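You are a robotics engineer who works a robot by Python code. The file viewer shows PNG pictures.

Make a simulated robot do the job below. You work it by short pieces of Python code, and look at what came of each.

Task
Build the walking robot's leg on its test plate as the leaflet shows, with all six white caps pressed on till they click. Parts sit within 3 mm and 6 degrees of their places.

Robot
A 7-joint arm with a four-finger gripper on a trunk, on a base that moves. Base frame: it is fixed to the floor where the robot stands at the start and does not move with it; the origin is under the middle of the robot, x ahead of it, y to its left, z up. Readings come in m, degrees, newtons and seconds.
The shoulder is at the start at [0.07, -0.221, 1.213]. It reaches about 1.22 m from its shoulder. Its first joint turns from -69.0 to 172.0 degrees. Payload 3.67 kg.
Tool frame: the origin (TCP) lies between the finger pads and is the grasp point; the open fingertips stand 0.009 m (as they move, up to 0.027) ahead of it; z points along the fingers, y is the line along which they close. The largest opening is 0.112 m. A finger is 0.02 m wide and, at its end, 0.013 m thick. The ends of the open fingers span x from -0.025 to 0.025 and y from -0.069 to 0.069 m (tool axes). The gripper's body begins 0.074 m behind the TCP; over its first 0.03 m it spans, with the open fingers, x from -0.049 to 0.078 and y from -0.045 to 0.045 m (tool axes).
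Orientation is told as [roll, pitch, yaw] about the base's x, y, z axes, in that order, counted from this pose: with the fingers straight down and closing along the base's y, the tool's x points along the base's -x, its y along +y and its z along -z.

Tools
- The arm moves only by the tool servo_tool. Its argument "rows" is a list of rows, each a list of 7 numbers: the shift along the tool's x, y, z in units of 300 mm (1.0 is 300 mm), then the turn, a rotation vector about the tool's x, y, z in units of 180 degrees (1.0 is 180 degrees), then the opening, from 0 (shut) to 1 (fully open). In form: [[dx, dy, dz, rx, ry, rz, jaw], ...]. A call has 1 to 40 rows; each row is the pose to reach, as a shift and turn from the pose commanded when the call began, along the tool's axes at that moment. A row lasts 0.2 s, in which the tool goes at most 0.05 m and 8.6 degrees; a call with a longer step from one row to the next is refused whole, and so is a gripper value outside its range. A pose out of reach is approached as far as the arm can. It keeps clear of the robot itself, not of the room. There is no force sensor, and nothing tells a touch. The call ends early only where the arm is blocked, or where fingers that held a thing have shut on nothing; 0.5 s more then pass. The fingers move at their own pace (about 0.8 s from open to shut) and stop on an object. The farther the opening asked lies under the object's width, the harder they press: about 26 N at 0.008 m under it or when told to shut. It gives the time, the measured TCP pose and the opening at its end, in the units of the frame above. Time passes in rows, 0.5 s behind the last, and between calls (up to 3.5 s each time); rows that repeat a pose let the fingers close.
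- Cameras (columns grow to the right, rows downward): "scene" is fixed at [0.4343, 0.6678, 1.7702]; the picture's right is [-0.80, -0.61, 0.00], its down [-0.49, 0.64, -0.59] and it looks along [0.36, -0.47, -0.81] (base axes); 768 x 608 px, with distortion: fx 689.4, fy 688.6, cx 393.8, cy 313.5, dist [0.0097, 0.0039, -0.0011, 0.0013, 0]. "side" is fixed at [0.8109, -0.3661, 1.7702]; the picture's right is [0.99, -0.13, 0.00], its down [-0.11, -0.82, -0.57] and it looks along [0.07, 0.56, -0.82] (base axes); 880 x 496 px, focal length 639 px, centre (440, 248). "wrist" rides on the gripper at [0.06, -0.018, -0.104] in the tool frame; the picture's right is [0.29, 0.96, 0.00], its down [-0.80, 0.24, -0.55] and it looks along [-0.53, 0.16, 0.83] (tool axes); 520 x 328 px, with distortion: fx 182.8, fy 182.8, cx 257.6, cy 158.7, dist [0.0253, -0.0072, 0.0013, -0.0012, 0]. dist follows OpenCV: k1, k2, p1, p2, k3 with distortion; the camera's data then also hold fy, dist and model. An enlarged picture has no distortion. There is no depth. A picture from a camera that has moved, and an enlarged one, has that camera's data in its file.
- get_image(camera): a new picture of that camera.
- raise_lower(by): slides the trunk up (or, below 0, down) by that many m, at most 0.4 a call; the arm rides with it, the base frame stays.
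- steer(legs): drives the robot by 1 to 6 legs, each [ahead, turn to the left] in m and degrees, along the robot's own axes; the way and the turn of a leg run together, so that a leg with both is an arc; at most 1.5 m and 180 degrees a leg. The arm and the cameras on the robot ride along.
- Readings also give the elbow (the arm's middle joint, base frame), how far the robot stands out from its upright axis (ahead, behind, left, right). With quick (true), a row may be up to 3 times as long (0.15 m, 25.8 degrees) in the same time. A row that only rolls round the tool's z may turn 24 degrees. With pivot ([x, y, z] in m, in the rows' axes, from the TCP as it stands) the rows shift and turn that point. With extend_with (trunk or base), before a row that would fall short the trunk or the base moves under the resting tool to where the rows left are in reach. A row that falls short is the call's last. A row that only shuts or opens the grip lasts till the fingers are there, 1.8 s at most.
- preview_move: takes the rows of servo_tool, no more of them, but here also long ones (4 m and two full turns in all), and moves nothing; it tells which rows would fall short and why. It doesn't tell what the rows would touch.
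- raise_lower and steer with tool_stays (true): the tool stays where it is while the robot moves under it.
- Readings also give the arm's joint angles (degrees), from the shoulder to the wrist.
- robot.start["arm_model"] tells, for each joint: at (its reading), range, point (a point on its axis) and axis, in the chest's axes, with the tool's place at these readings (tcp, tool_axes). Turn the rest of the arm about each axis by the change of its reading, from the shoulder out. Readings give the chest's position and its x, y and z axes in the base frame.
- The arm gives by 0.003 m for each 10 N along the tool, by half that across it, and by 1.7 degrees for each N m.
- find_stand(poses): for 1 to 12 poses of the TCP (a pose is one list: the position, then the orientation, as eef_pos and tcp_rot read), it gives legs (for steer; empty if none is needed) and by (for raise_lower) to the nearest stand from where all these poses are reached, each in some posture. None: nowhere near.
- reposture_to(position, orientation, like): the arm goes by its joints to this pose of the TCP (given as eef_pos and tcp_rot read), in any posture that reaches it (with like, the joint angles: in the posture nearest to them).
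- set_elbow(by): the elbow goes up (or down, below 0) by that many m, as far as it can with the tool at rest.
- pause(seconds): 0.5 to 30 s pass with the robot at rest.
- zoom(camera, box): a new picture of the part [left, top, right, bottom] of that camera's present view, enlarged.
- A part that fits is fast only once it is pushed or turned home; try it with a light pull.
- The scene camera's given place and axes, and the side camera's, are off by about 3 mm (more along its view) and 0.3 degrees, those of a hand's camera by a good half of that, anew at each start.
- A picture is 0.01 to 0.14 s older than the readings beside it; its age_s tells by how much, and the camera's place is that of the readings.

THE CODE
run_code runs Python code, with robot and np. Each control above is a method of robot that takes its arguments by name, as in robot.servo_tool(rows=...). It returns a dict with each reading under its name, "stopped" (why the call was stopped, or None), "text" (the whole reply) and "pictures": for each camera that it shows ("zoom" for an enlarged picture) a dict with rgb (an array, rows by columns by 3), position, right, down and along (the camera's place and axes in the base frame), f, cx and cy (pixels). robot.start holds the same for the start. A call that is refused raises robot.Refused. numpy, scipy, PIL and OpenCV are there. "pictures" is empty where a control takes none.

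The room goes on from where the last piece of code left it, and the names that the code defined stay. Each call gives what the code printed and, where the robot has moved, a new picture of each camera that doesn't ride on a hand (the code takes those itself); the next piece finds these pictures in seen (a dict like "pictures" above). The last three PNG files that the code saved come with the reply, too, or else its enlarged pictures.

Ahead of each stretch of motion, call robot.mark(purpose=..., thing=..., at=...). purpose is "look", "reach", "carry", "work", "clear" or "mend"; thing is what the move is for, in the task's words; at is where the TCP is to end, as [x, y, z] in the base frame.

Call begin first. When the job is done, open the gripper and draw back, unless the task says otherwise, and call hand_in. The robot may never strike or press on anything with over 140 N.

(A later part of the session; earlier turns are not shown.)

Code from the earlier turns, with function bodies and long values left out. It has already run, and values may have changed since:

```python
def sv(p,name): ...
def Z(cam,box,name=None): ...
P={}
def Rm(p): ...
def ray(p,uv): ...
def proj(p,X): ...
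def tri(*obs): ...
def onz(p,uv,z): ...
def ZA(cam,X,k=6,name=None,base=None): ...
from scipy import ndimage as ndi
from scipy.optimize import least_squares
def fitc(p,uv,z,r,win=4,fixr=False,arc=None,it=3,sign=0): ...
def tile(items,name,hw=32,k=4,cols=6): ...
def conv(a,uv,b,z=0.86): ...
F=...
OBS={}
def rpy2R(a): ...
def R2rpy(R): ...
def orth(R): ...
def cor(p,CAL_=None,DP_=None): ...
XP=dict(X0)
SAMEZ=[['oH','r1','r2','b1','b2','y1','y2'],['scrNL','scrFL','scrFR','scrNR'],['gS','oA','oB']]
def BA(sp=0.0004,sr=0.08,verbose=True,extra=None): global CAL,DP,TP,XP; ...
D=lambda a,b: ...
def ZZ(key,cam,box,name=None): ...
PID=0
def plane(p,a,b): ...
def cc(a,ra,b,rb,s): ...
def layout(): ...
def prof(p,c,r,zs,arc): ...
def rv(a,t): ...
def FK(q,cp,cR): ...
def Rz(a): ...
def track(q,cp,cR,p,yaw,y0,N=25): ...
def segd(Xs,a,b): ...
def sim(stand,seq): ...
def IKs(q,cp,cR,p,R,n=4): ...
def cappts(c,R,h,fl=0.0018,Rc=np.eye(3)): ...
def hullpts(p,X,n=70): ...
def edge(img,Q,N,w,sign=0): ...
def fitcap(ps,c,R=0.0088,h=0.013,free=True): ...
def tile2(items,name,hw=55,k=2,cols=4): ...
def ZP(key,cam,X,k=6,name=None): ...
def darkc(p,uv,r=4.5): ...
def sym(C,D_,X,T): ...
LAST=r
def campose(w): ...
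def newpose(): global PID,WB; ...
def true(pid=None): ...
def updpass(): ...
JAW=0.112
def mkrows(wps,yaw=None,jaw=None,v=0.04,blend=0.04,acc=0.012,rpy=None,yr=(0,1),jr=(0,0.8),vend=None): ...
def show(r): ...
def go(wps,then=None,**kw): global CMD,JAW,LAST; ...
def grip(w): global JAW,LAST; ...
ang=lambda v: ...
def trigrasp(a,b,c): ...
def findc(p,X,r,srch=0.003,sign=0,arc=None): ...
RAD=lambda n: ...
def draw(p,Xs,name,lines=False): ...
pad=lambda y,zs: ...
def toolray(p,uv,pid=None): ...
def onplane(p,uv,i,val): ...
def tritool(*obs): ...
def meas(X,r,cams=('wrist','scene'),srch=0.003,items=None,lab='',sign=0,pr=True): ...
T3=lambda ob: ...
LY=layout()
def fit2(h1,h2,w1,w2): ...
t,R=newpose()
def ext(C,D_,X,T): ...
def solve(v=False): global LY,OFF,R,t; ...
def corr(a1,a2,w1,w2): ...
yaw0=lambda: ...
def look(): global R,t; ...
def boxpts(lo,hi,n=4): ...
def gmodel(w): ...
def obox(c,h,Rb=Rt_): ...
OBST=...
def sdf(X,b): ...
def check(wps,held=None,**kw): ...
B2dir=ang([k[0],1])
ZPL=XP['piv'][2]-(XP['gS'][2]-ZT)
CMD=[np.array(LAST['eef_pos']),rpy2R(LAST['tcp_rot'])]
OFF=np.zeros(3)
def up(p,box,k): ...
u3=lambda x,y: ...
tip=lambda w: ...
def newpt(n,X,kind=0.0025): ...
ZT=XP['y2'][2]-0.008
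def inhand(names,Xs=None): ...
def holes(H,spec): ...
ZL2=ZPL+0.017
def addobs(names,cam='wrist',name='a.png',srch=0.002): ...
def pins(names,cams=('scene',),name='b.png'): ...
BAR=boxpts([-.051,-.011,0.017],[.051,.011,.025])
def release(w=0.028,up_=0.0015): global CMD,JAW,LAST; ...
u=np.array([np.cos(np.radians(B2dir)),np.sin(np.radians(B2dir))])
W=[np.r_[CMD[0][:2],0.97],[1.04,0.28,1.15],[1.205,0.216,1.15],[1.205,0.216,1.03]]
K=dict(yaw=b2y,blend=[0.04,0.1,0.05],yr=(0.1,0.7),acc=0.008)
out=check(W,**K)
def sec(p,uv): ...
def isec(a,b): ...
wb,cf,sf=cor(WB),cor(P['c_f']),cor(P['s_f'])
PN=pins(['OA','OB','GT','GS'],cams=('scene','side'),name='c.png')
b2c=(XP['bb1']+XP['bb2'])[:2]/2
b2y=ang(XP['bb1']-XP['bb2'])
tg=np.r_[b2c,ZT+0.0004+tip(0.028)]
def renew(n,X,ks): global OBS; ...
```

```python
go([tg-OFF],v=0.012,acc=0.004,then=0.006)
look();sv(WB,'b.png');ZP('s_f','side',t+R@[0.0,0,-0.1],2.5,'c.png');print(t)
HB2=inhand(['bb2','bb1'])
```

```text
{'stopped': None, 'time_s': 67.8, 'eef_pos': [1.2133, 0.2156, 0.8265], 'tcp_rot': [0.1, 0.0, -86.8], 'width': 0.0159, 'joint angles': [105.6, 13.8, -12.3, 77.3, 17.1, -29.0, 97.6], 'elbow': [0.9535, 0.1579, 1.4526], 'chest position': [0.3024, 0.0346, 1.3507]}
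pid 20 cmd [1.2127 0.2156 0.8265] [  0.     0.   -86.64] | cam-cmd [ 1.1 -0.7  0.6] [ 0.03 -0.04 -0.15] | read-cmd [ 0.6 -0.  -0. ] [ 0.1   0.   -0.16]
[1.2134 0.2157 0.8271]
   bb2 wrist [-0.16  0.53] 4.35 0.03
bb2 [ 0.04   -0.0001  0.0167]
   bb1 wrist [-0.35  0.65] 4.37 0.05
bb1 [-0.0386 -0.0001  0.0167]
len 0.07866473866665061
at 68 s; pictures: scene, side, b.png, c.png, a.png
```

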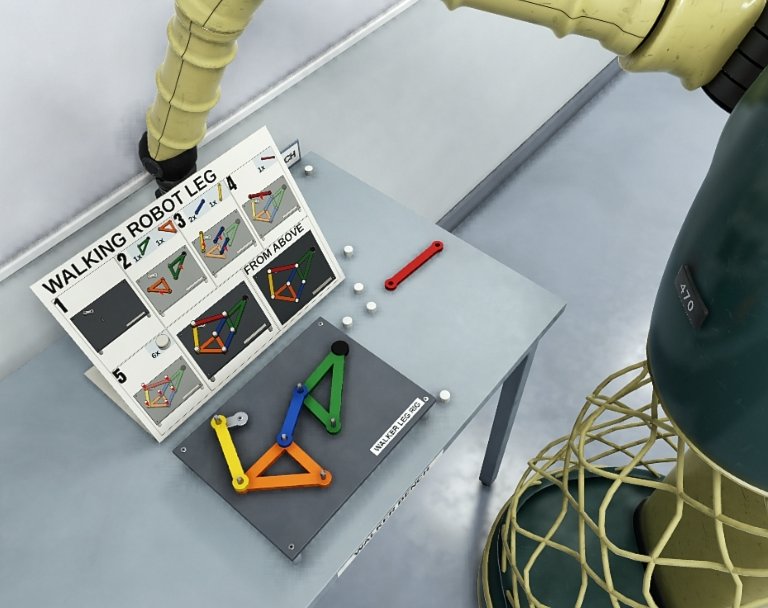

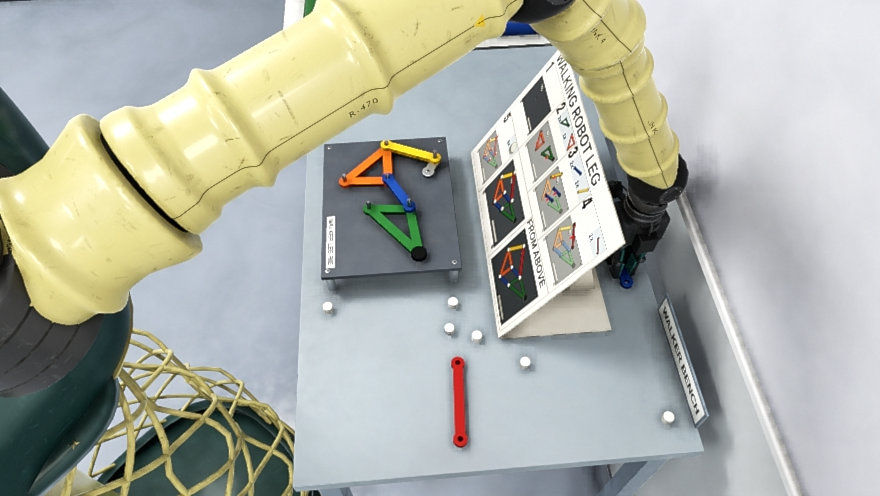

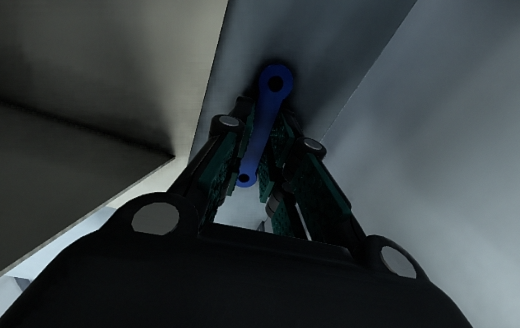

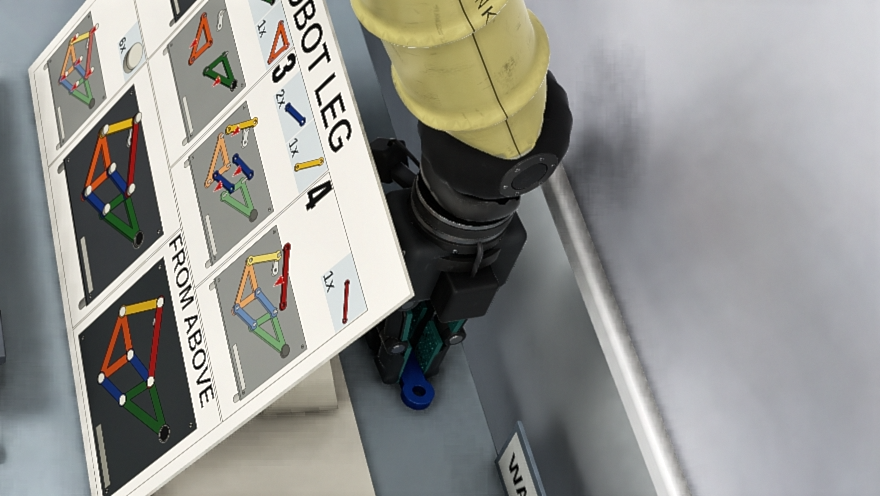

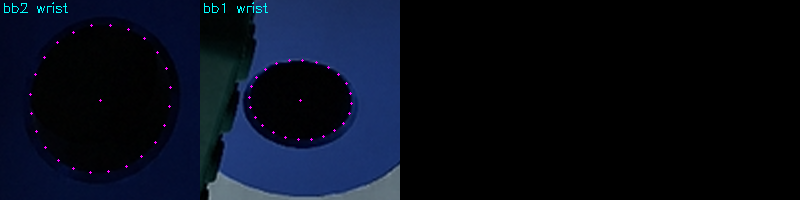

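```python
pc,py=fit2(HB2['bb2'],HB2['bb1'],XP['OA'],XP['GS']);hb=t[2]-ZT;zh=XP['GS'][2]+0.003+hb;print(pc,py,hb)
O0=np.array([-0.0004,0.0006,0.0001])
W=[[1.208,0.216,0.9],[1.203,0.216,1.15],[1.03,0.28,1.15],np.r_[pc,0.97]-O0,np.r_[pc,zh]-O0];K=dict(yaw=py,blend=[0.03,0.05,0.09,0.035],yr=(0.45,0.9),v=0.04,acc=0.007)
out=check(W,held=BAR,**K);assert min(out.get(k,(1,))[0] for k in ['leaflet','leaflet/arm','rail','wall','wall/arm'])>0.007
robot.mark(purpose='carry',thing='second blue bar',at=[float(pc[0]),float(pc[1]),float(0.865+hb)])
go(W,**K);look();sv(WB,'a.png');ZP('c_f','scene',t+R@[0.0,0,0.02],5,'b.png');ZP('s_f','side',t+R@[0.0,0,0.03],6,'c.png');
```

```text
[0.7585 0.3908] -59.97106496730157 0.024800950816512124
28 rows {'leaflet': (0.024, 5), 'leaflet/arm': (0.016, 0), 'foot': (0.017, 0), 'rail': (0.009, 0), 'rail/arm': (0.036, 0), 'wall': (0.028, 0), 'wall/arm': (0.025, 0), 'sign': (0.049, 0), 'work': (-0.011, 27), 'plate': (0.028, 27)} q [125. -18.  10. 118.  21.  -6. 101.] e 0.0 every row is in reach
{'stopped': None, 'time_s': 73.9, 'eef_pos': [0.7611, 0.3895, 0.9102], 'tcp_rot': [0.1, -0.1, -60.2], 'width': 0.0159, 'joint angles': [125.1, -17.7, 9.4, 117.8, 22.3, -5.9, 100.2], 'elbow': [0.7038, 0.3281, 1.6055], 'chest position': [0.3019, 0.0349, 1.3511]}
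pid 21 cmd [0.7589 0.3902 0.9098] [  0.     0.   -59.97] | cam-cmd [ 1.5 -0.7  0.5] [-0.13 -0.05 -0.11] | read-cmd [ 2.2 -0.7  0.4] [ 0.1  -0.1  -0.23]
at 74 s; pictures: scene, side, a.png, b.png, c.png
```

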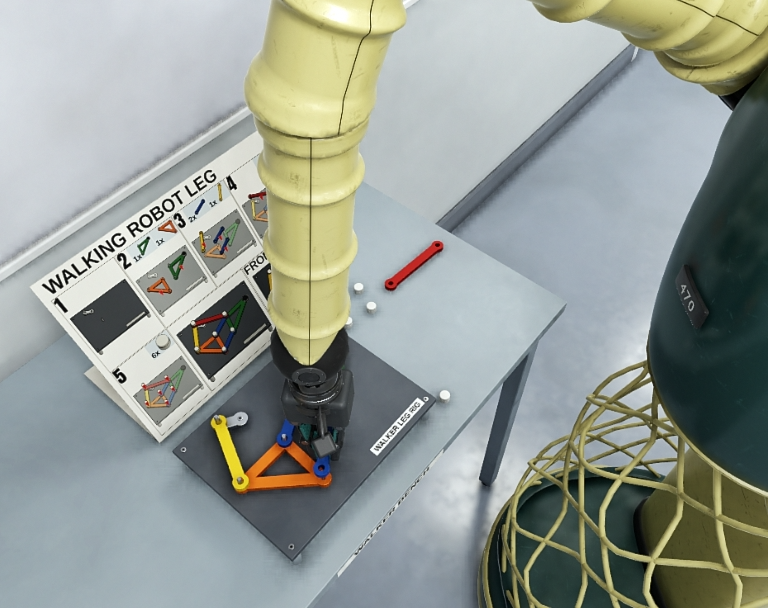

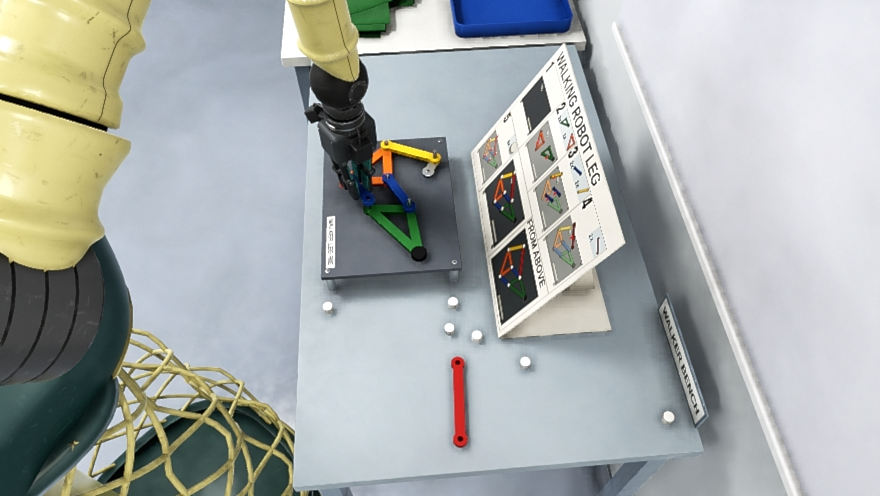

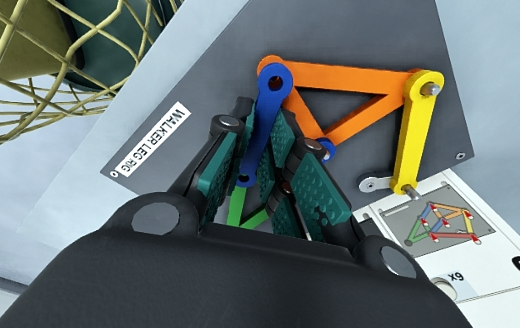

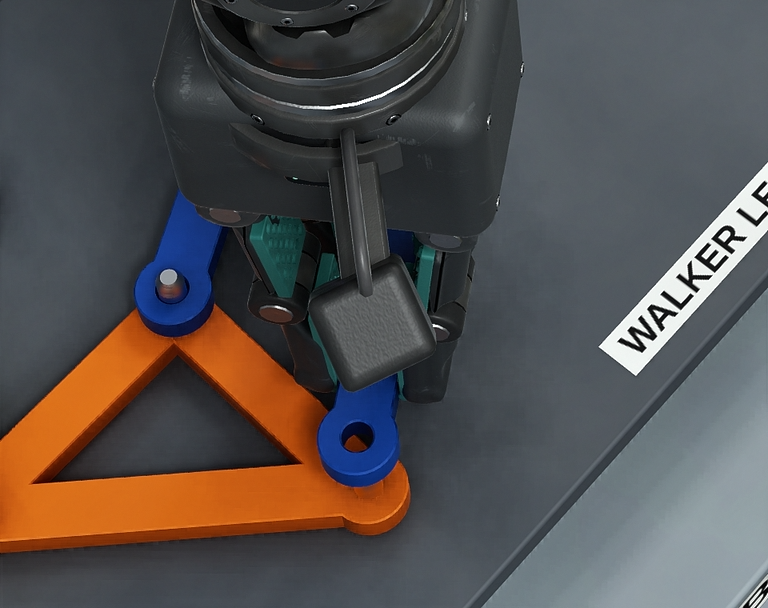

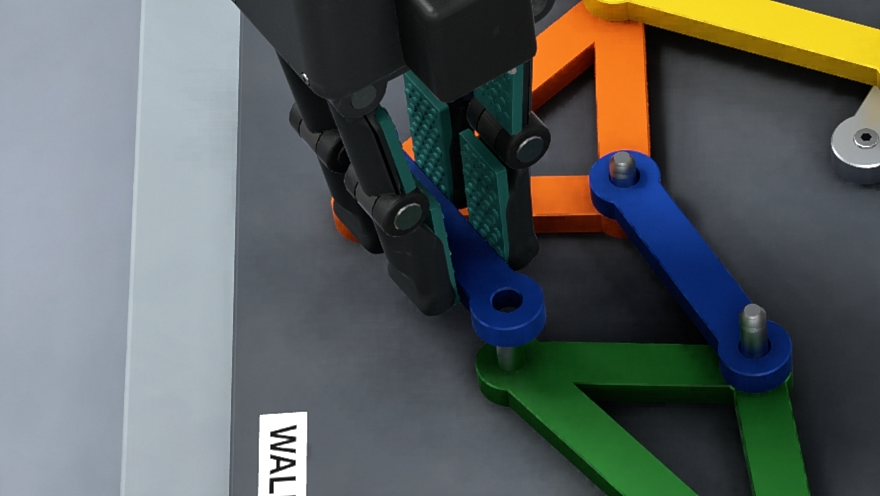

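```python
addobs(['OB','crk','crkc','scrFL','scrNR']);solve()
BW=holes(HB2,[('bb2','OA',['wrist','scene']),('bb1','GS',['wrist','side'])])
d,dy=corr(BW['bb2'],BW['bb1'],XP['OA'],XP['GS']);print(d,dy,np.linalg.norm(BW['bb2']-BW['bb1']))
for n,k in [('OA','A'),('OB','B'),('GT','T'),('GS','S')]:print(n,(XP[n][:2]-LY[k])*1000)
```

```text
OB [0.74 0.1  0.  ] 2.44 0.04 True
crk [-3.31 -1.7   0.  ] 2.3 0.13 False
crkc [ 0.88 -0.1   0.  ] 1.69 0.05 True
scrFL [0.69 0.14 0.  ] 1.7 0.06 True
scrNR [ 0.23 -1.42  0.  ] 1.68 0.07 True
cost 50.6 true [0.7602 0.39   0.9098] [ -0.03  -0.06 -60.12] off [ 1.26 -0.24  0.05] [-0.03 -0.06 -0.15]
   bb2 wrist [-0.28  0.14] 4.57 0.06
   bb2 scene [-0.14  0.24] 4.48 0.08
bb2 [0.09, 0.09] tool [ 0.0403 -0.0002  0.0167] hole-pin [ 1.9  -1.18 10.83]
   bb1 wrist [ 0.34 -0.61] 4.68 0.07
   bb1 side [-0.    0.15] 4.33 0.09
bb1 [0.02, 0.02] tool [-0.0389 -0.0002  0.0162] hole-pin [ 1.21 -0.45 11.51]
[-0.0016  0.0008] 0.16689715679203232 0.07918083121686487
OA [0.1676 0.955 ]
OB [0.5608 0.2739]
GT [ 0.1479 -0.6704]
GS [ 0.0853 -0.8259]
at 74 s; pictures: a.png, b.png
```

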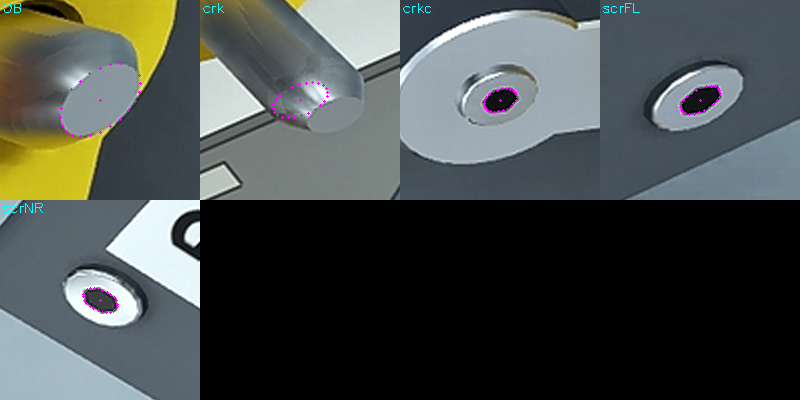

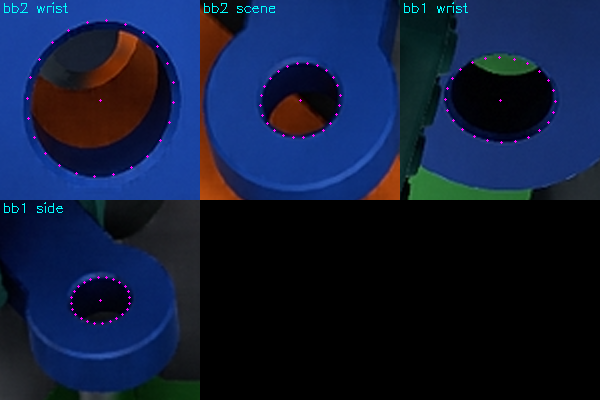

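```python
d=np.array([-0.0015,0.0009]);dz=ZL2-(BW['bb1'][2]+BW['bb2'][2])/2;print(dz)
go([CMD[0]+np.r_[d,-0.001],CMD[0]+np.r_[d,dz+0.0001]],yaw=yaw0()+0.1,v=0.004,acc=0.0015,blend=0.0007,yr=(0,0.2))
look();addobs(['crkc','scrFL','scrNR']);solve();sv(WB,'b.png')
ZP('s_f','side',t+R@[0.0,0,0.02],6,'c.png');
```

```text
-0.019856053095548054
{'stopped': None, 'time_s': 75.6, 'eef_pos': [0.7583, 0.3913, 0.8911], 'tcp_rot': [0.1, -0.1, -60.2], 'width': 0.0159, 'joint angles': [122.8, -18.0, 9.2, 116.7, 22.6, -4.7, 100.1], 'elbow': [0.7113, 0.3345, 1.5842], 'chest position': [0.3019, 0.0351, 1.351]}
pid 22 cmd [0.7574 0.3911 0.89  ] [  0.     0.   -59.87] | cam-cmd [-0.2  0.2  2. ] [-0.06 -0.11 -0.31] | read-cmd [0.9 0.2 1.1] [ 0.1  -0.1  -0.33]
crkc [ 0.8  -0.51  0.  ] 1.7 0.06 True
scrFL [ 0.85 -0.41  0.  ] 1.71 0.06 True
scrNR [ 0.1  -0.91  0.  ] 1.71 0.06 True
cost 54.4 true [0.7582 0.3914 0.8903] [ -0.03  -0.09 -60.13] off [0.73 0.28 0.3 ] [-0.03 -0.09 -0.26]
at 76 s; pictures: scene, side, a.png, b.png, c.png
```

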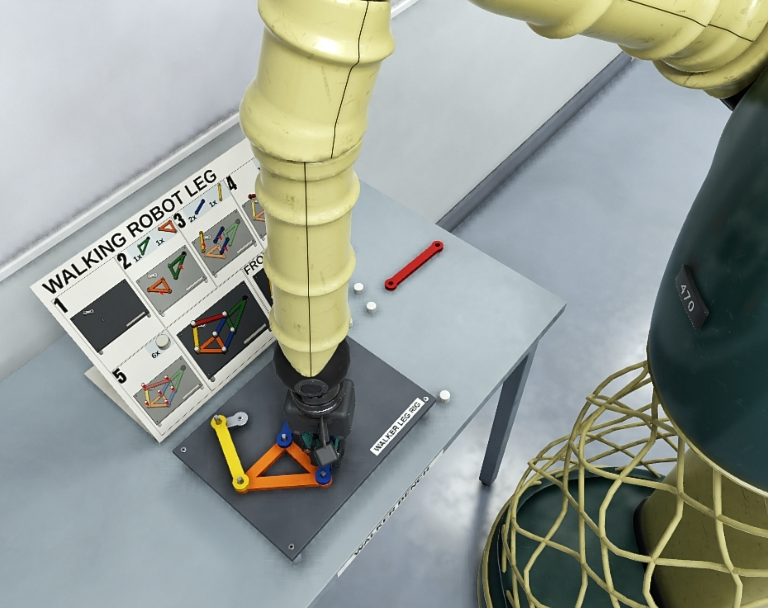

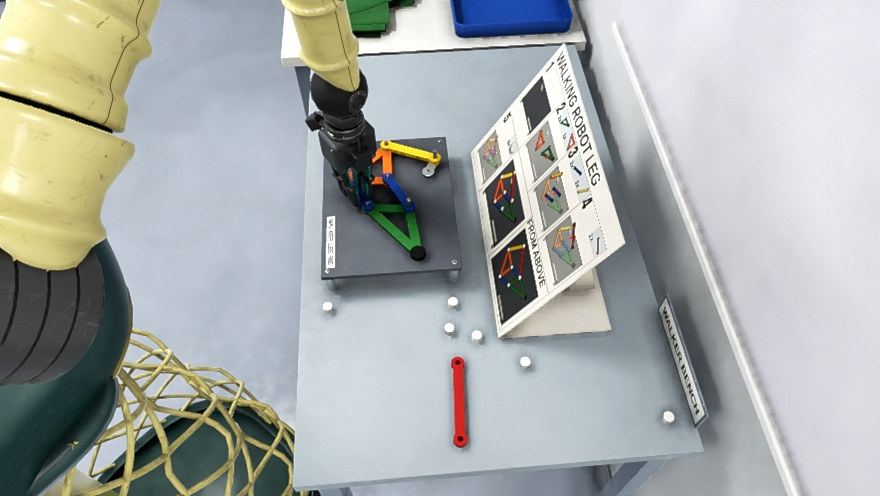

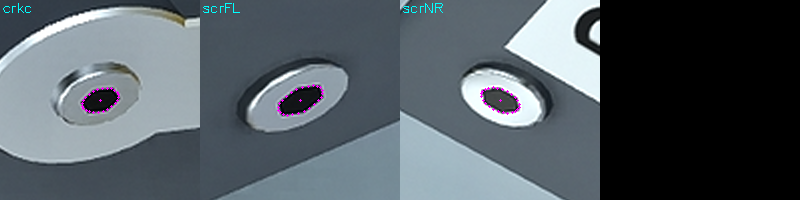

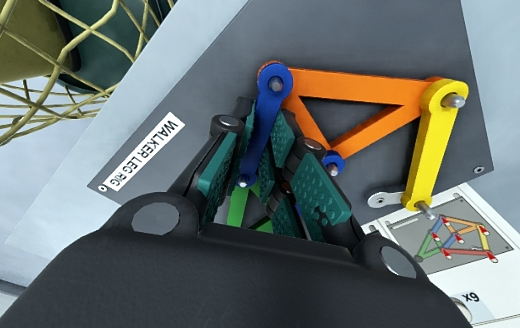

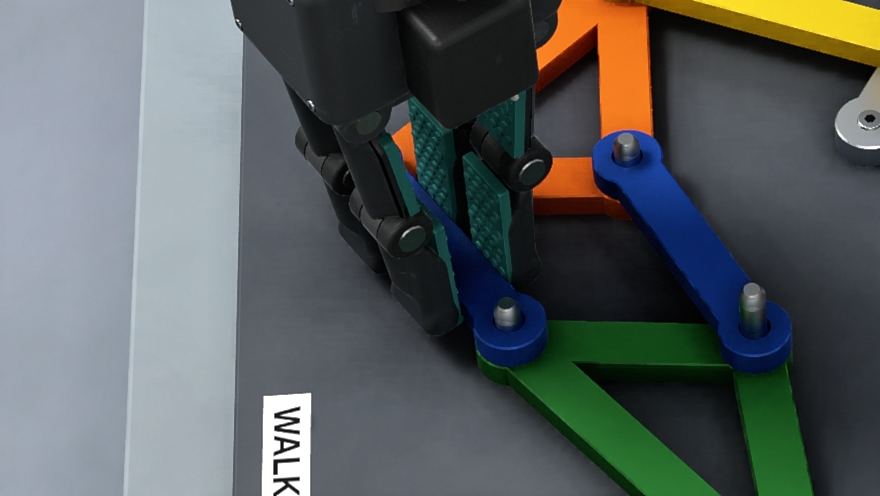

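```python
robot.mark(purpose='clear',thing='second blue bar',at=[0.758,0.391,0.94])
release()
O0=np.array([0.0,0.0005,0.0])
rc=(XP['r1']+XP['r2'])[:2]/2;ry=ang(XP['r2']-XP['r1']);tg=np.r_[rc,ZT+0.0003+tip(0.028)]
W=[np.r_[CMD[0][:2],0.95],[0.825,0.2,0.95],np.r_[rc,0.895]-O0,tg-O0];K=dict(yaw=ry,blend=[0.03,0.1,0.035],yr=(0.1,0.85),acc=0.008)
out=check(W,**K);assert out.get('leaflet',(1,))[0]>0.02
robot.mark(purpose='reach',thing='red bar',at=tg.tolist())
go(W,then=0.006,**K);look();sv(WB,'c.png')
PN=pins(['OA','OB','GT','GS','piv','crk'])
HR=inhand(['r1','r2'])
```

```text
{'stopped': None, 'time_s': 76.4, 'eef_pos': [0.7564, 0.3925, 0.8919], 'tcp_rot': [-0.1, -0.1, -59.7], 'width': 0.0276, 'joint angles': [122.9, -18.0, 9.2, 116.7, 22.5, -4.8, 99.9], 'elbow': [0.7084, 0.3307, 1.5873], 'chest position': [0.302, 0.0351, 1.351]}
18 rows {'plate': (0.015, 0), 'work': (-0.025, 0)} q [117.  32. -11. 129.  12.  16.  94.] e 0.0 every row is in reach
{'stopped': None, 'time_s': 80.9, 'eef_pos': [0.8905, -0.0002, 0.8274], 'tcp_rot': [0.1, 0.1, -96.4], 'width': 0.0162, 'joint angles': [117.1, 31.0, -11.6, 129.1, 10.7, 16.5, 95.9], 'elbow': [0.9919, -0.0057, 1.5196], 'chest position': [0.3022, 0.0346, 1.3506]}
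pid 23 cmd [ 0.8902 -0.      0.8276] [  0.     0.   -96.63] | cam-cmd [ 0.2 -1.5  0.4] [ 0.11 -0.16  0.14] | read-cmd [ 0.3 -0.2 -0.2] [0.1  0.1  0.23]
   OAx scene [-0.41  0.07] 2.42 0.05
   OBx scene [-0.18 -0.03] 2.41 0.03
   GTx scene [-1.19  1.  ] 2.4 0.05
   GSx scene [-1.2   1.14] 2.41 0.05
   pivx scene [-0.04  0.06] 2.43 0.05
   crkx scene [0.03 0.04] 2.48 0.09
   r1 wrist [0.41 0.52] 4.35 0.01
r1 [ 0.0633 -0.0001  0.017 ]
   r2 wrist [0.64 0.08] 4.36 0.04
r2 [-0.0617 -0.0001  0.0173]
len 0.12503462416412192
at 81 s; pictures: scene, side, c.png, b.png, a.png
```

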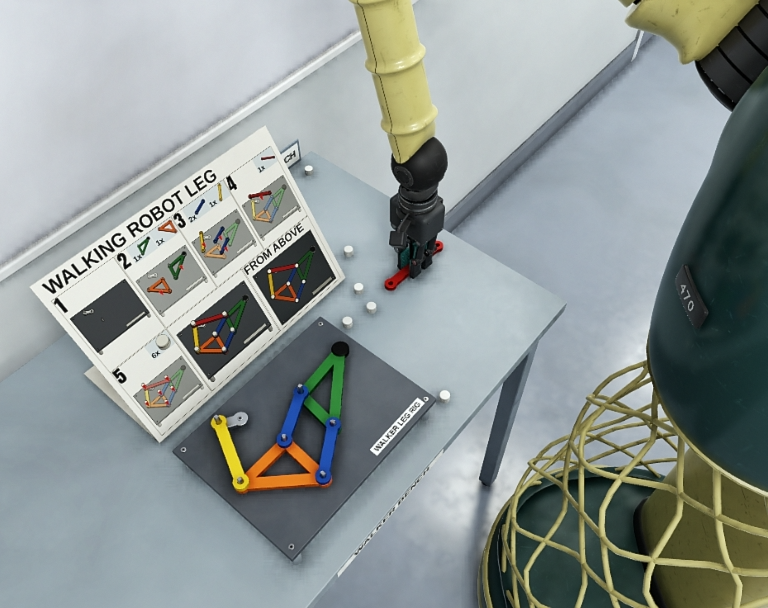

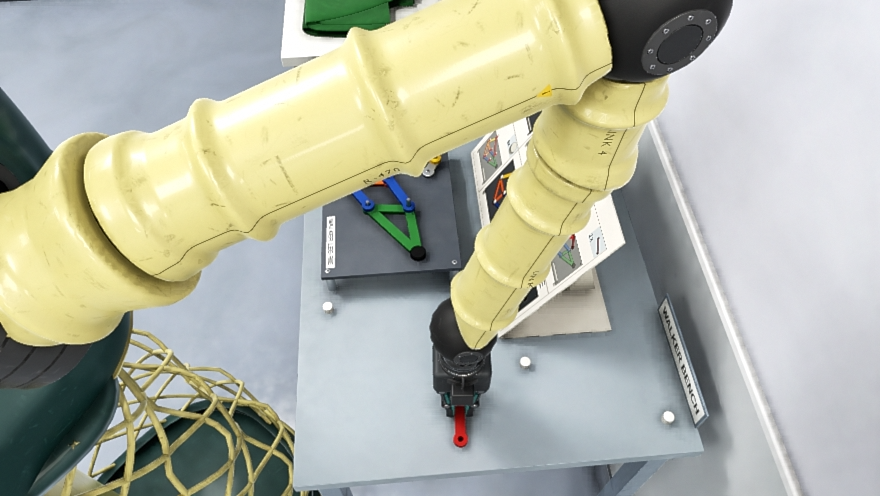

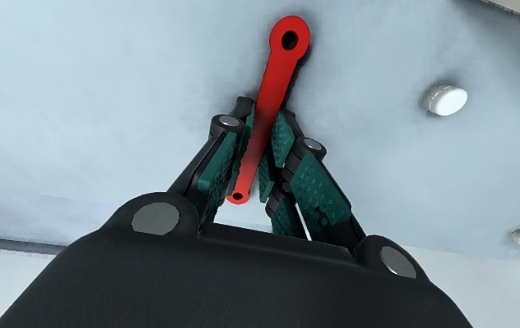

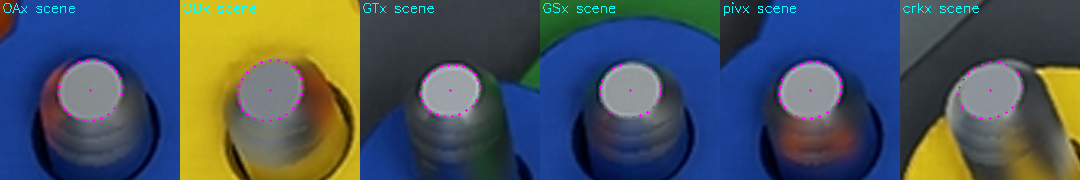

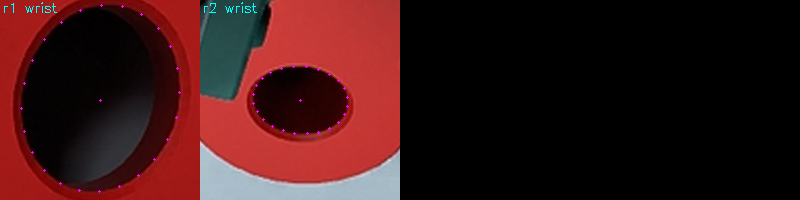

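```python
PN.update(pins(['GT','GS'],cams=('scene','side')))
for n in ['GT','GS']:renew(n,PN[n],['c23_%sx'%n,'s23_%sx'%n])
print(D('GT','crk'),XP['GT'],XP['GS'])
pc,py=fit2(HR['r1'],HR['r2'],XP['crk'],XP['GT']);hb=t[2]-ZT;zh=XP['GT'][2]+0.003+hb;print(pc,py,hb)
W=[np.r_[CMD[0][:2],0.9],[0.885,0.17,0.958],np.r_[pc,0.955]-O0,np.r_[pc,zh]-O0];K=dict(yaw=py,blend=[0.035,0.1,0.025],yr=(0.2,0.9),v=0.04,acc=0.007)
out=check(W,held=BAR*[1.5,1,1],**K)
assert out.get('leaflet',(1,))[0]>0.02 and out['plate'][0]>0.005
robot.mark(purpose='carry',thing='red bar',at=[float(pc[0]),float(pc[1]),float(0.874+hb)])
go(W,**K);look();sv(WB,'c.png')
addobs(['piv','GS','scrFL','scrNR']);solve()
RW=holes(HR,[('r1','crk',['wrist']),('r2','GT',['wrist','side'])])
d,dy=corr(RW['r1'],RW['r2'],XP['crk'],XP['GT']);print(d,dy,np.linalg.norm(RW['r2']-RW['r1']))
```

```text
GTx scene [-1.19  1.  ] 2.4 0.05
   GTx side [-1.25  1.  ] 2.48 0.07
   GSx scene [-1.21  1.15] 2.41 0.05
   GSx side [-1.2   1.15] 2.51 0.09
124.85425850615285 [0.8493 0.3462 0.8914] [0.777  0.3577 0.8822]
[0.8796 0.3999] -119.23425173385407 0.02534986620232582
18 rows {'work': (-0.001, 17), 'plate': (0.038, 17)} q [123. -19.  -3. 108.  45. -19. 133.] e 0.0 every row is in reach
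{'stopped': None, 'time_s': 84.9, 'eef_pos': [0.881, 0.4004, 0.9198], 'tcp_rot': [0.1, 0.2, -119.3], 'width': 0.0162, 'joint angles': [123.0, -17.1, -2.1, 108.3, 39.4, -17.2, 136.9], 'elbow': [0.7216, 0.3222, 1.5909], 'chest position': [0.3023, 0.0349, 1.3513]}
pid 24 cmd [0.8796 0.3994 0.9197] [   0.      0.   -119.23] | cam-cmd [0.5 0.5 1. ] [ 0.15  0.13 -0.02] | read-cmd [1.4 1.  0.1] [ 0.1   0.2  -0.07]
piv [0.25 0.31 0.  ] 2.4 0.03 True
GS [0.18 0.22 0.  ] 2.4 0.04 True
scrFL out of view
scrNR [ 0.78 -2.43  0.  ] 1.79 0.34 False
cost 56.2 true [0.8806 0.3999 0.92  ] [   0.12    0.17 -119.27] off [1.02 0.51 0.28] [ 0.12  0.17 -0.03]
   r1 wrist [-0.29  0.  ] 4.58 0.06
r1 None tool [ 0.0632 -0.0004  0.017 ] hole-pin [ 0.75  0.05 11.77]
   r2 wrist [-0.01 -0.04] 4.36 0.05
   r2 side [0.22 0.53] 4.37 0.08
r2 [0.04, 0.04] tool [-0.0614 -0.0001  0.017 ] hole-pin [ 1.07  0.21 11.55]
[-0.0009 -0.0001] -0.09085671914186833 0.12457494032285624
at 85 s; pictures: scene, side, c.png, a.png, b.png
```

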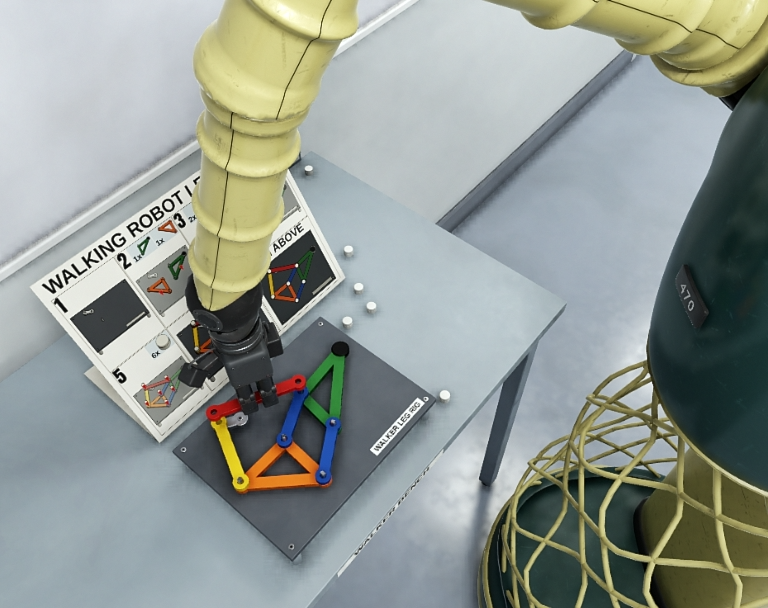

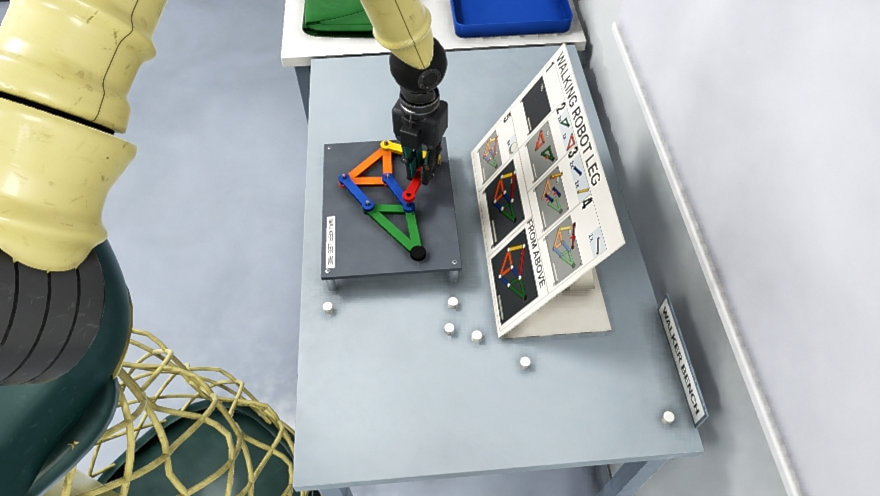

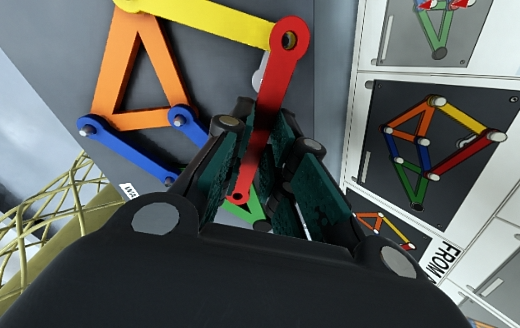

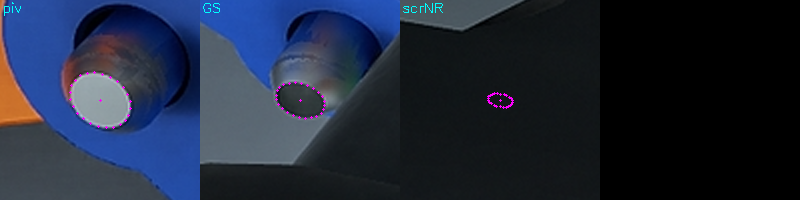

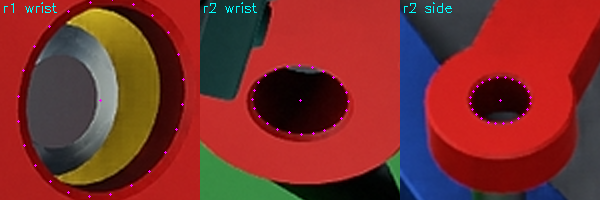

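```python
ZL3=ZPL+0.026;dz=ZL3-(RW['r1'][2]+RW['r2'][2])/2;print(dz);d=np.array([-0.0008,-0.0001])
go([CMD[0]+np.r_[d,-0.0015],CMD[0]+np.r_[d,dz]],yaw=yaw0()-0.05,v=0.005,acc=0.002,blend=0.0007,yr=(0,0.2))
look();addobs(['piv']);solve();sv(WB,'a.png')
ZP('c_f','scene',t+R@[0.0,0,0.02],5,'b.png');ZP('s_f','side',t+R@[0.0,0,0.02],6,'c.png');
```

```text
-0.020540666634237925
{'stopped': None, 'time_s': 86.4, 'eef_pos': [0.8784, 0.3997, 0.8994], 'tcp_rot': [0.1, 0.1, -119.3], 'width': 0.0162, 'joint angles': [120.9, -16.8, -2.0, 107.4, 39.8, -15.9, 136.5], 'elbow': [0.7315, 0.3318, 1.5782], 'chest position': [0.3021, 0.0352, 1.3513]}
pid 25 cmd [0.8788 0.3993 0.8992] [   0.      0.   -119.28] | cam-cmd [-0.2  0.5  2.5] [ 0.14  0.19 -0.04] | read-cmd [-0.4  0.4  0.2] [ 0.1   0.1  -0.02]
piv [0.06 0.3  0.  ] 2.39 0.03 True
cost 58.7 true [0.8789 0.3995 0.8994] [   0.13    0.14 -119.31] off [0.15 0.25 0.24] [ 0.13  0.14 -0.03]
at 86 s; pictures: scene, side, a.png, b.png, c.png
```

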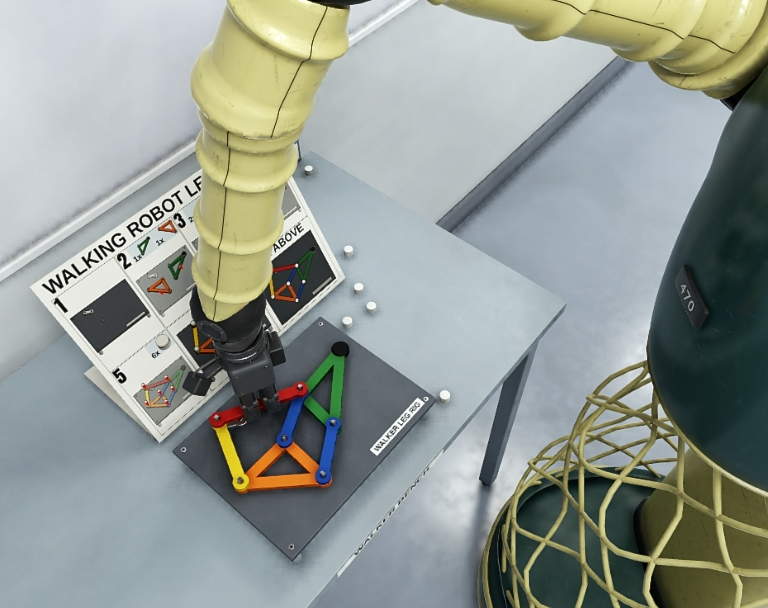

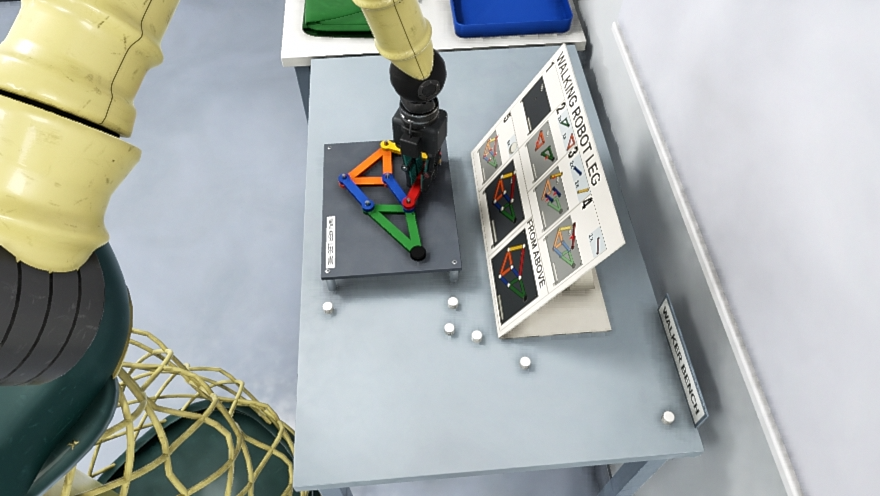

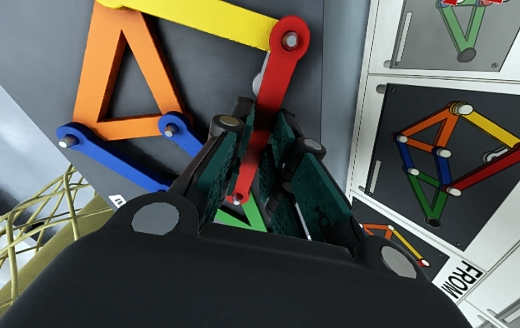

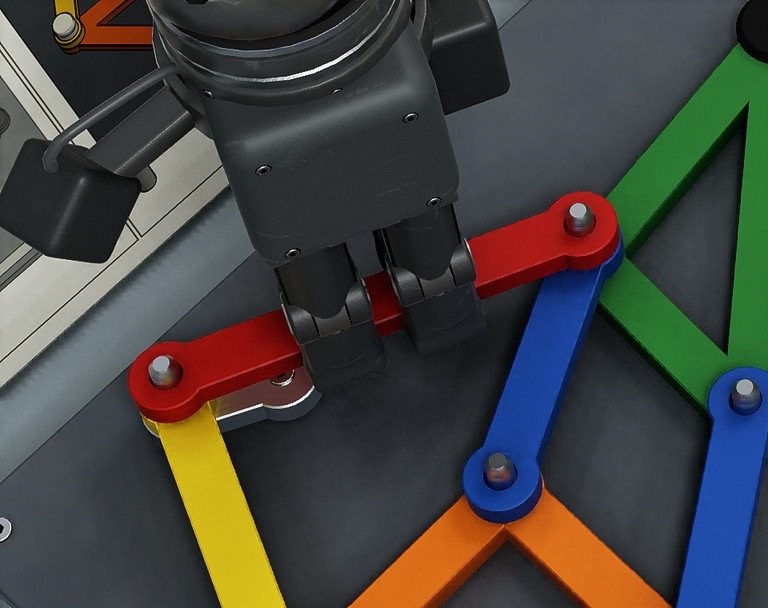

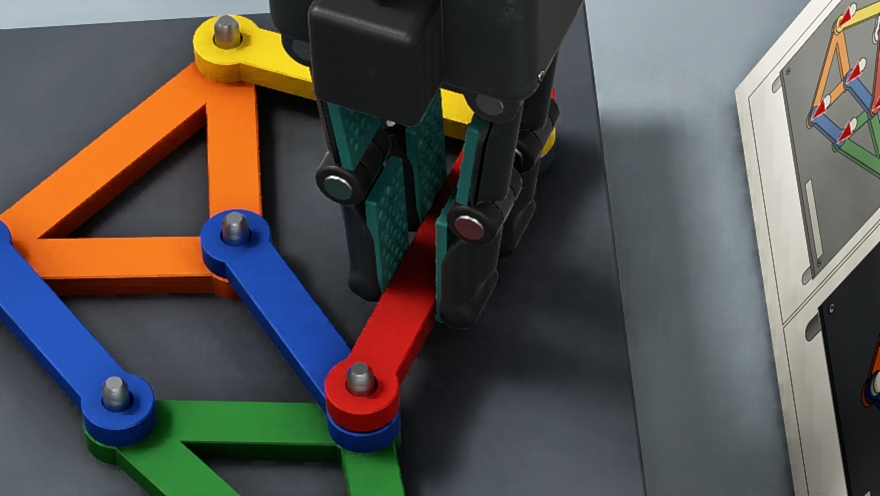

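```python
robot.mark(purpose='clear',thing='red bar',at=[0.879,0.4,0.945])
release()
O0=np.array([0.0003,0.0003,0.0002]);CX=0.013
def captg(n,yaw,cx=CX):return np.r_[XP[n][:2],ZT+0.0025+tip(0.017)]-rpy2R([0,0,yaw])@[cx,0,0]
tg=captg('cap3',-97)
W=[np.r_[CMD[0][:2],0.955],np.r_[tg[:2],0.945]-O0,tg-O0];K=dict(yaw=-97,blend=[0.028,0.06],yr=(0.1,0.8),acc=0.008)
out=check(W,**K);assert out.get('leaflet',(1,))[0]>0.02
robot.mark(purpose='reach',thing='first white cap',at=tg.tolist())
go(W,then=0.0,**K);look();sv(WB,'a.png')
ZP('w_cap','wrist',XP['cap3'],4,'b.png');ZP('s_cap','side',XP['cap3'],6,'c.png');
```

```text
{'stopped': None, 'time_s': 87.1, 'eef_pos': [0.8794, 0.4006, 0.9013], 'tcp_rot': [0.1, 0.1, -119.3], 'width': 0.0285, 'joint angles': [120.9, -16.8, -2.0, 107.5, 39.8, -16.0, 136.5], 'elbow': [0.7315, 0.3318, 1.5782], 'chest position': [0.3019, 0.0352, 1.3513]}
16 rows {'plate': (0.024, 0), 'work': (-0.016, 0), 'leaflet': (0.051, 15), 'foot': (0.055, 15)} q [115.  18.  -5. 125.  16.  12. 105.] e 0.0 every row is in reach
{'stopped': None, 'time_s': 91.1, 'eef_pos': [0.8906, 0.1115, 0.8285], 'tcp_rot': [0.1, -0.2, -96.9], 'width': 0.0169, 'joint angles': [115.1, 17.5, -4.8, 125.2, 15.1, 11.7, 106.8], 'elbow': [0.9527, 0.1132, 1.528], 'chest position': [0.3021, 0.0348, 1.3509]}
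pid 26 cmd [0.8907 0.1117 0.8292] [  0.   0. -97.] | cam-cmd [0.4 0.4 0.3] [ 0.05 -0.18 -0.09] | read-cmd [-0.1 -0.2 -0.7] [ 0.1 -0.2  0.1]
at 91 s; pictures: scene, side, a.png, b.png, c.png
```

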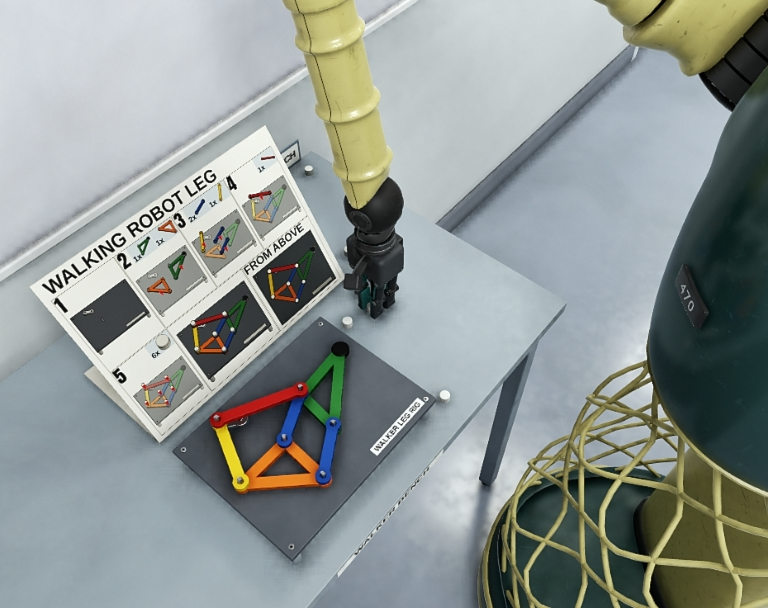

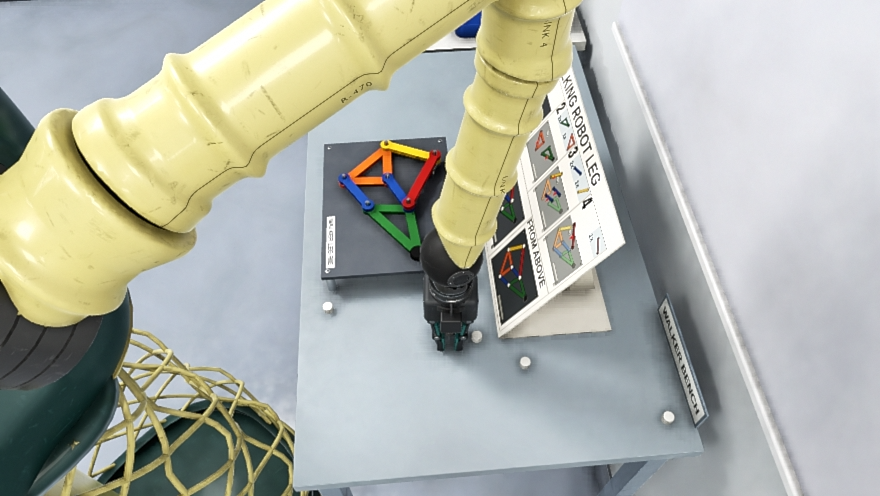

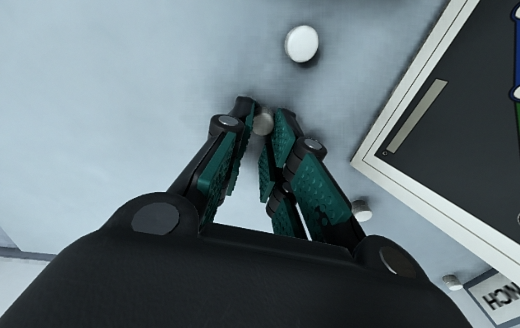

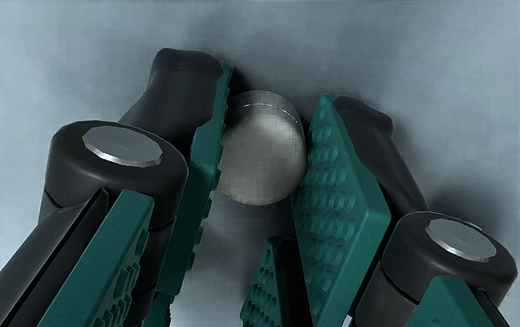

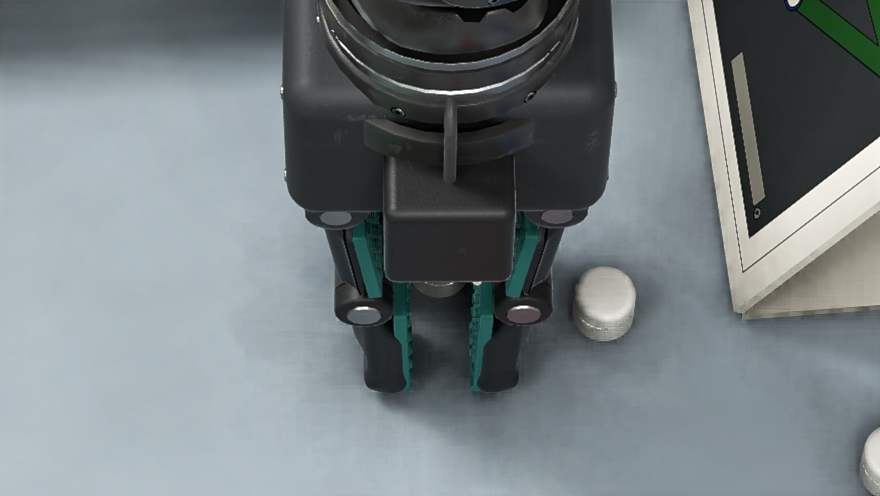

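```python
CR,CH=0.0085,0.0133
def capfit(c0,cams=('wrist',),fix=None,name='b.png',ws=(7,3,2)):
    # c0: top centre of the cap in the tool frame; fix: index of a coordinate held at its start value
    ps=[ZP('%s%d_cap'%({'wrist':'w','scene':'c','side':'s'}[c],PID),c,t+R@c0,6) for c in cams]
    ims=[ndi.gaussian_filter(p['rgb'].astype(float),(.9,.9,0)) for p in ps];x=np.array(c0,float)
    sg=np.array([0.003,0.0003,0.003])
    if fix is not None:sg[fix]=1e-6
    for w in ws:
        E=[]
        for p,im in zip(ps,ims):
            Q,N=hullpts(p,cappts(t+R@x,CR,CH),120);ax_=proj(p,t+R@(x+[0.005,0,0]))-proj(p,t+R@x);ax_/=np.linalg.norm(ax_);m=np.abs(N@ax_)>0.72
            k=p['f']/np.linalg.norm(t-p['position'])/5000
            E.append((edge(im,Q[m],N[m],max(2,w*k))[0],N[m],k))
        def f(y):
            X=cappts(t+R@y,CR,CH);return np.concatenate([((e*N).sum(1)-(proj(p,X)@N.T).max(0))/k for p,(e,N,k) in zip(ps,E)]+[(y-[c0[0],0,c0[2]])/sg])
        g=lambda y:(lambda r:np.r_[np.sign(r[:-3])*np.sqrt(np.log1p((r[:-3]/(w/4))**2)),r[-3:]])(f(y))
        x=least_squares(g,x,x_scale=1e-3).x
    items=[]
    for p in ps:
        Q,_=hullpts(p,cappts(t+R@x,CR,CH),30);items.append((p,Q.mean(0),Q,p['cam']))
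    tile2(items,name,hw=110,k=2,cols=len(ps));print('cap in tool',(x*1000).round(2),'world',t+R@x);return x
addobs(['scrFR'],name=None)
HC=capfit(R.T@(XP['cap3']-t),fix=2)
PN=pins(['OA','OB','GT','GS','piv','crk'],name='a.png')
def hover(pin,yaw,gap=0.003):return np.r_[PN[pin][:2],XP[pin][2]+gap+CH+0.0004]-rpy2R([0,0,yaw])@HC
hv=hover('piv',-90.5)
W=[np.r_[CMD[0][:2],0.95],np.r_[hv[:2],0.955]-O0,hv-O0];K=dict(yaw=-90.5,blend=[0.06,0.025],yr=(0.2,0.9),acc=0.007)
out=check(W,**K);assert out.get('leaflet',(1,))[0]>0.02 and out['plate'][0]>0.015
robot.mark(purpose='carry',thing='first white cap',at=(hv-[0,0,0.011]).tolist())
go(W,**K);look();sv(WB,'c.png')
```

```text
scrFR out of view
cap in tool [13.02 -0.07 13.14] world [0.8923 0.1246 0.8158]
   OAx scene [-0.41  0.07] 2.42 0.05
   OBx scene [-0.17 -0.03] 2.41 0.03
   GTx scene [-0.22  0.03] 2.43 0.05
   GSx scene [-0.26 -0.06] 2.42 0.05
   pivx scene [-0.04  0.05] 2.43 0.05
   crkx scene [-0.05  0.07] 2.44 0.06
17 rows {'leaflet': (0.057, 0), 'work': (-0.009, 16), 'plate': (0.031, 16)} q [124. -17.   5. 112.  29. -11. 121.] e 0.0 every row is in reach
{'stopped': None, 'time_s': 95.0, 'eef_pos': [0.8169, 0.4043, 0.912], 'tcp_rot': [0.0, 0.0, -90.5], 'width': 0.0169, 'joint angles': [123.9, -17.1, 4.6, 112.5, 28.9, -11.2, 121.4], 'elbow': [0.7158, 0.3255, 1.5983], 'chest position': [0.3021, 0.035, 1.3512]}
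pid 27 cmd [0.8172 0.4041 0.912 ] [  0.    0.  -90.5] | cam-cmd [0.1 0.7 0.3] [ 0.13 -0.1   0.04] | read-cmd [-0.3  0.2  0. ] [0. 0. 0.]
at 95 s; pictures: scene, side, b.png, a.png, c.png
```

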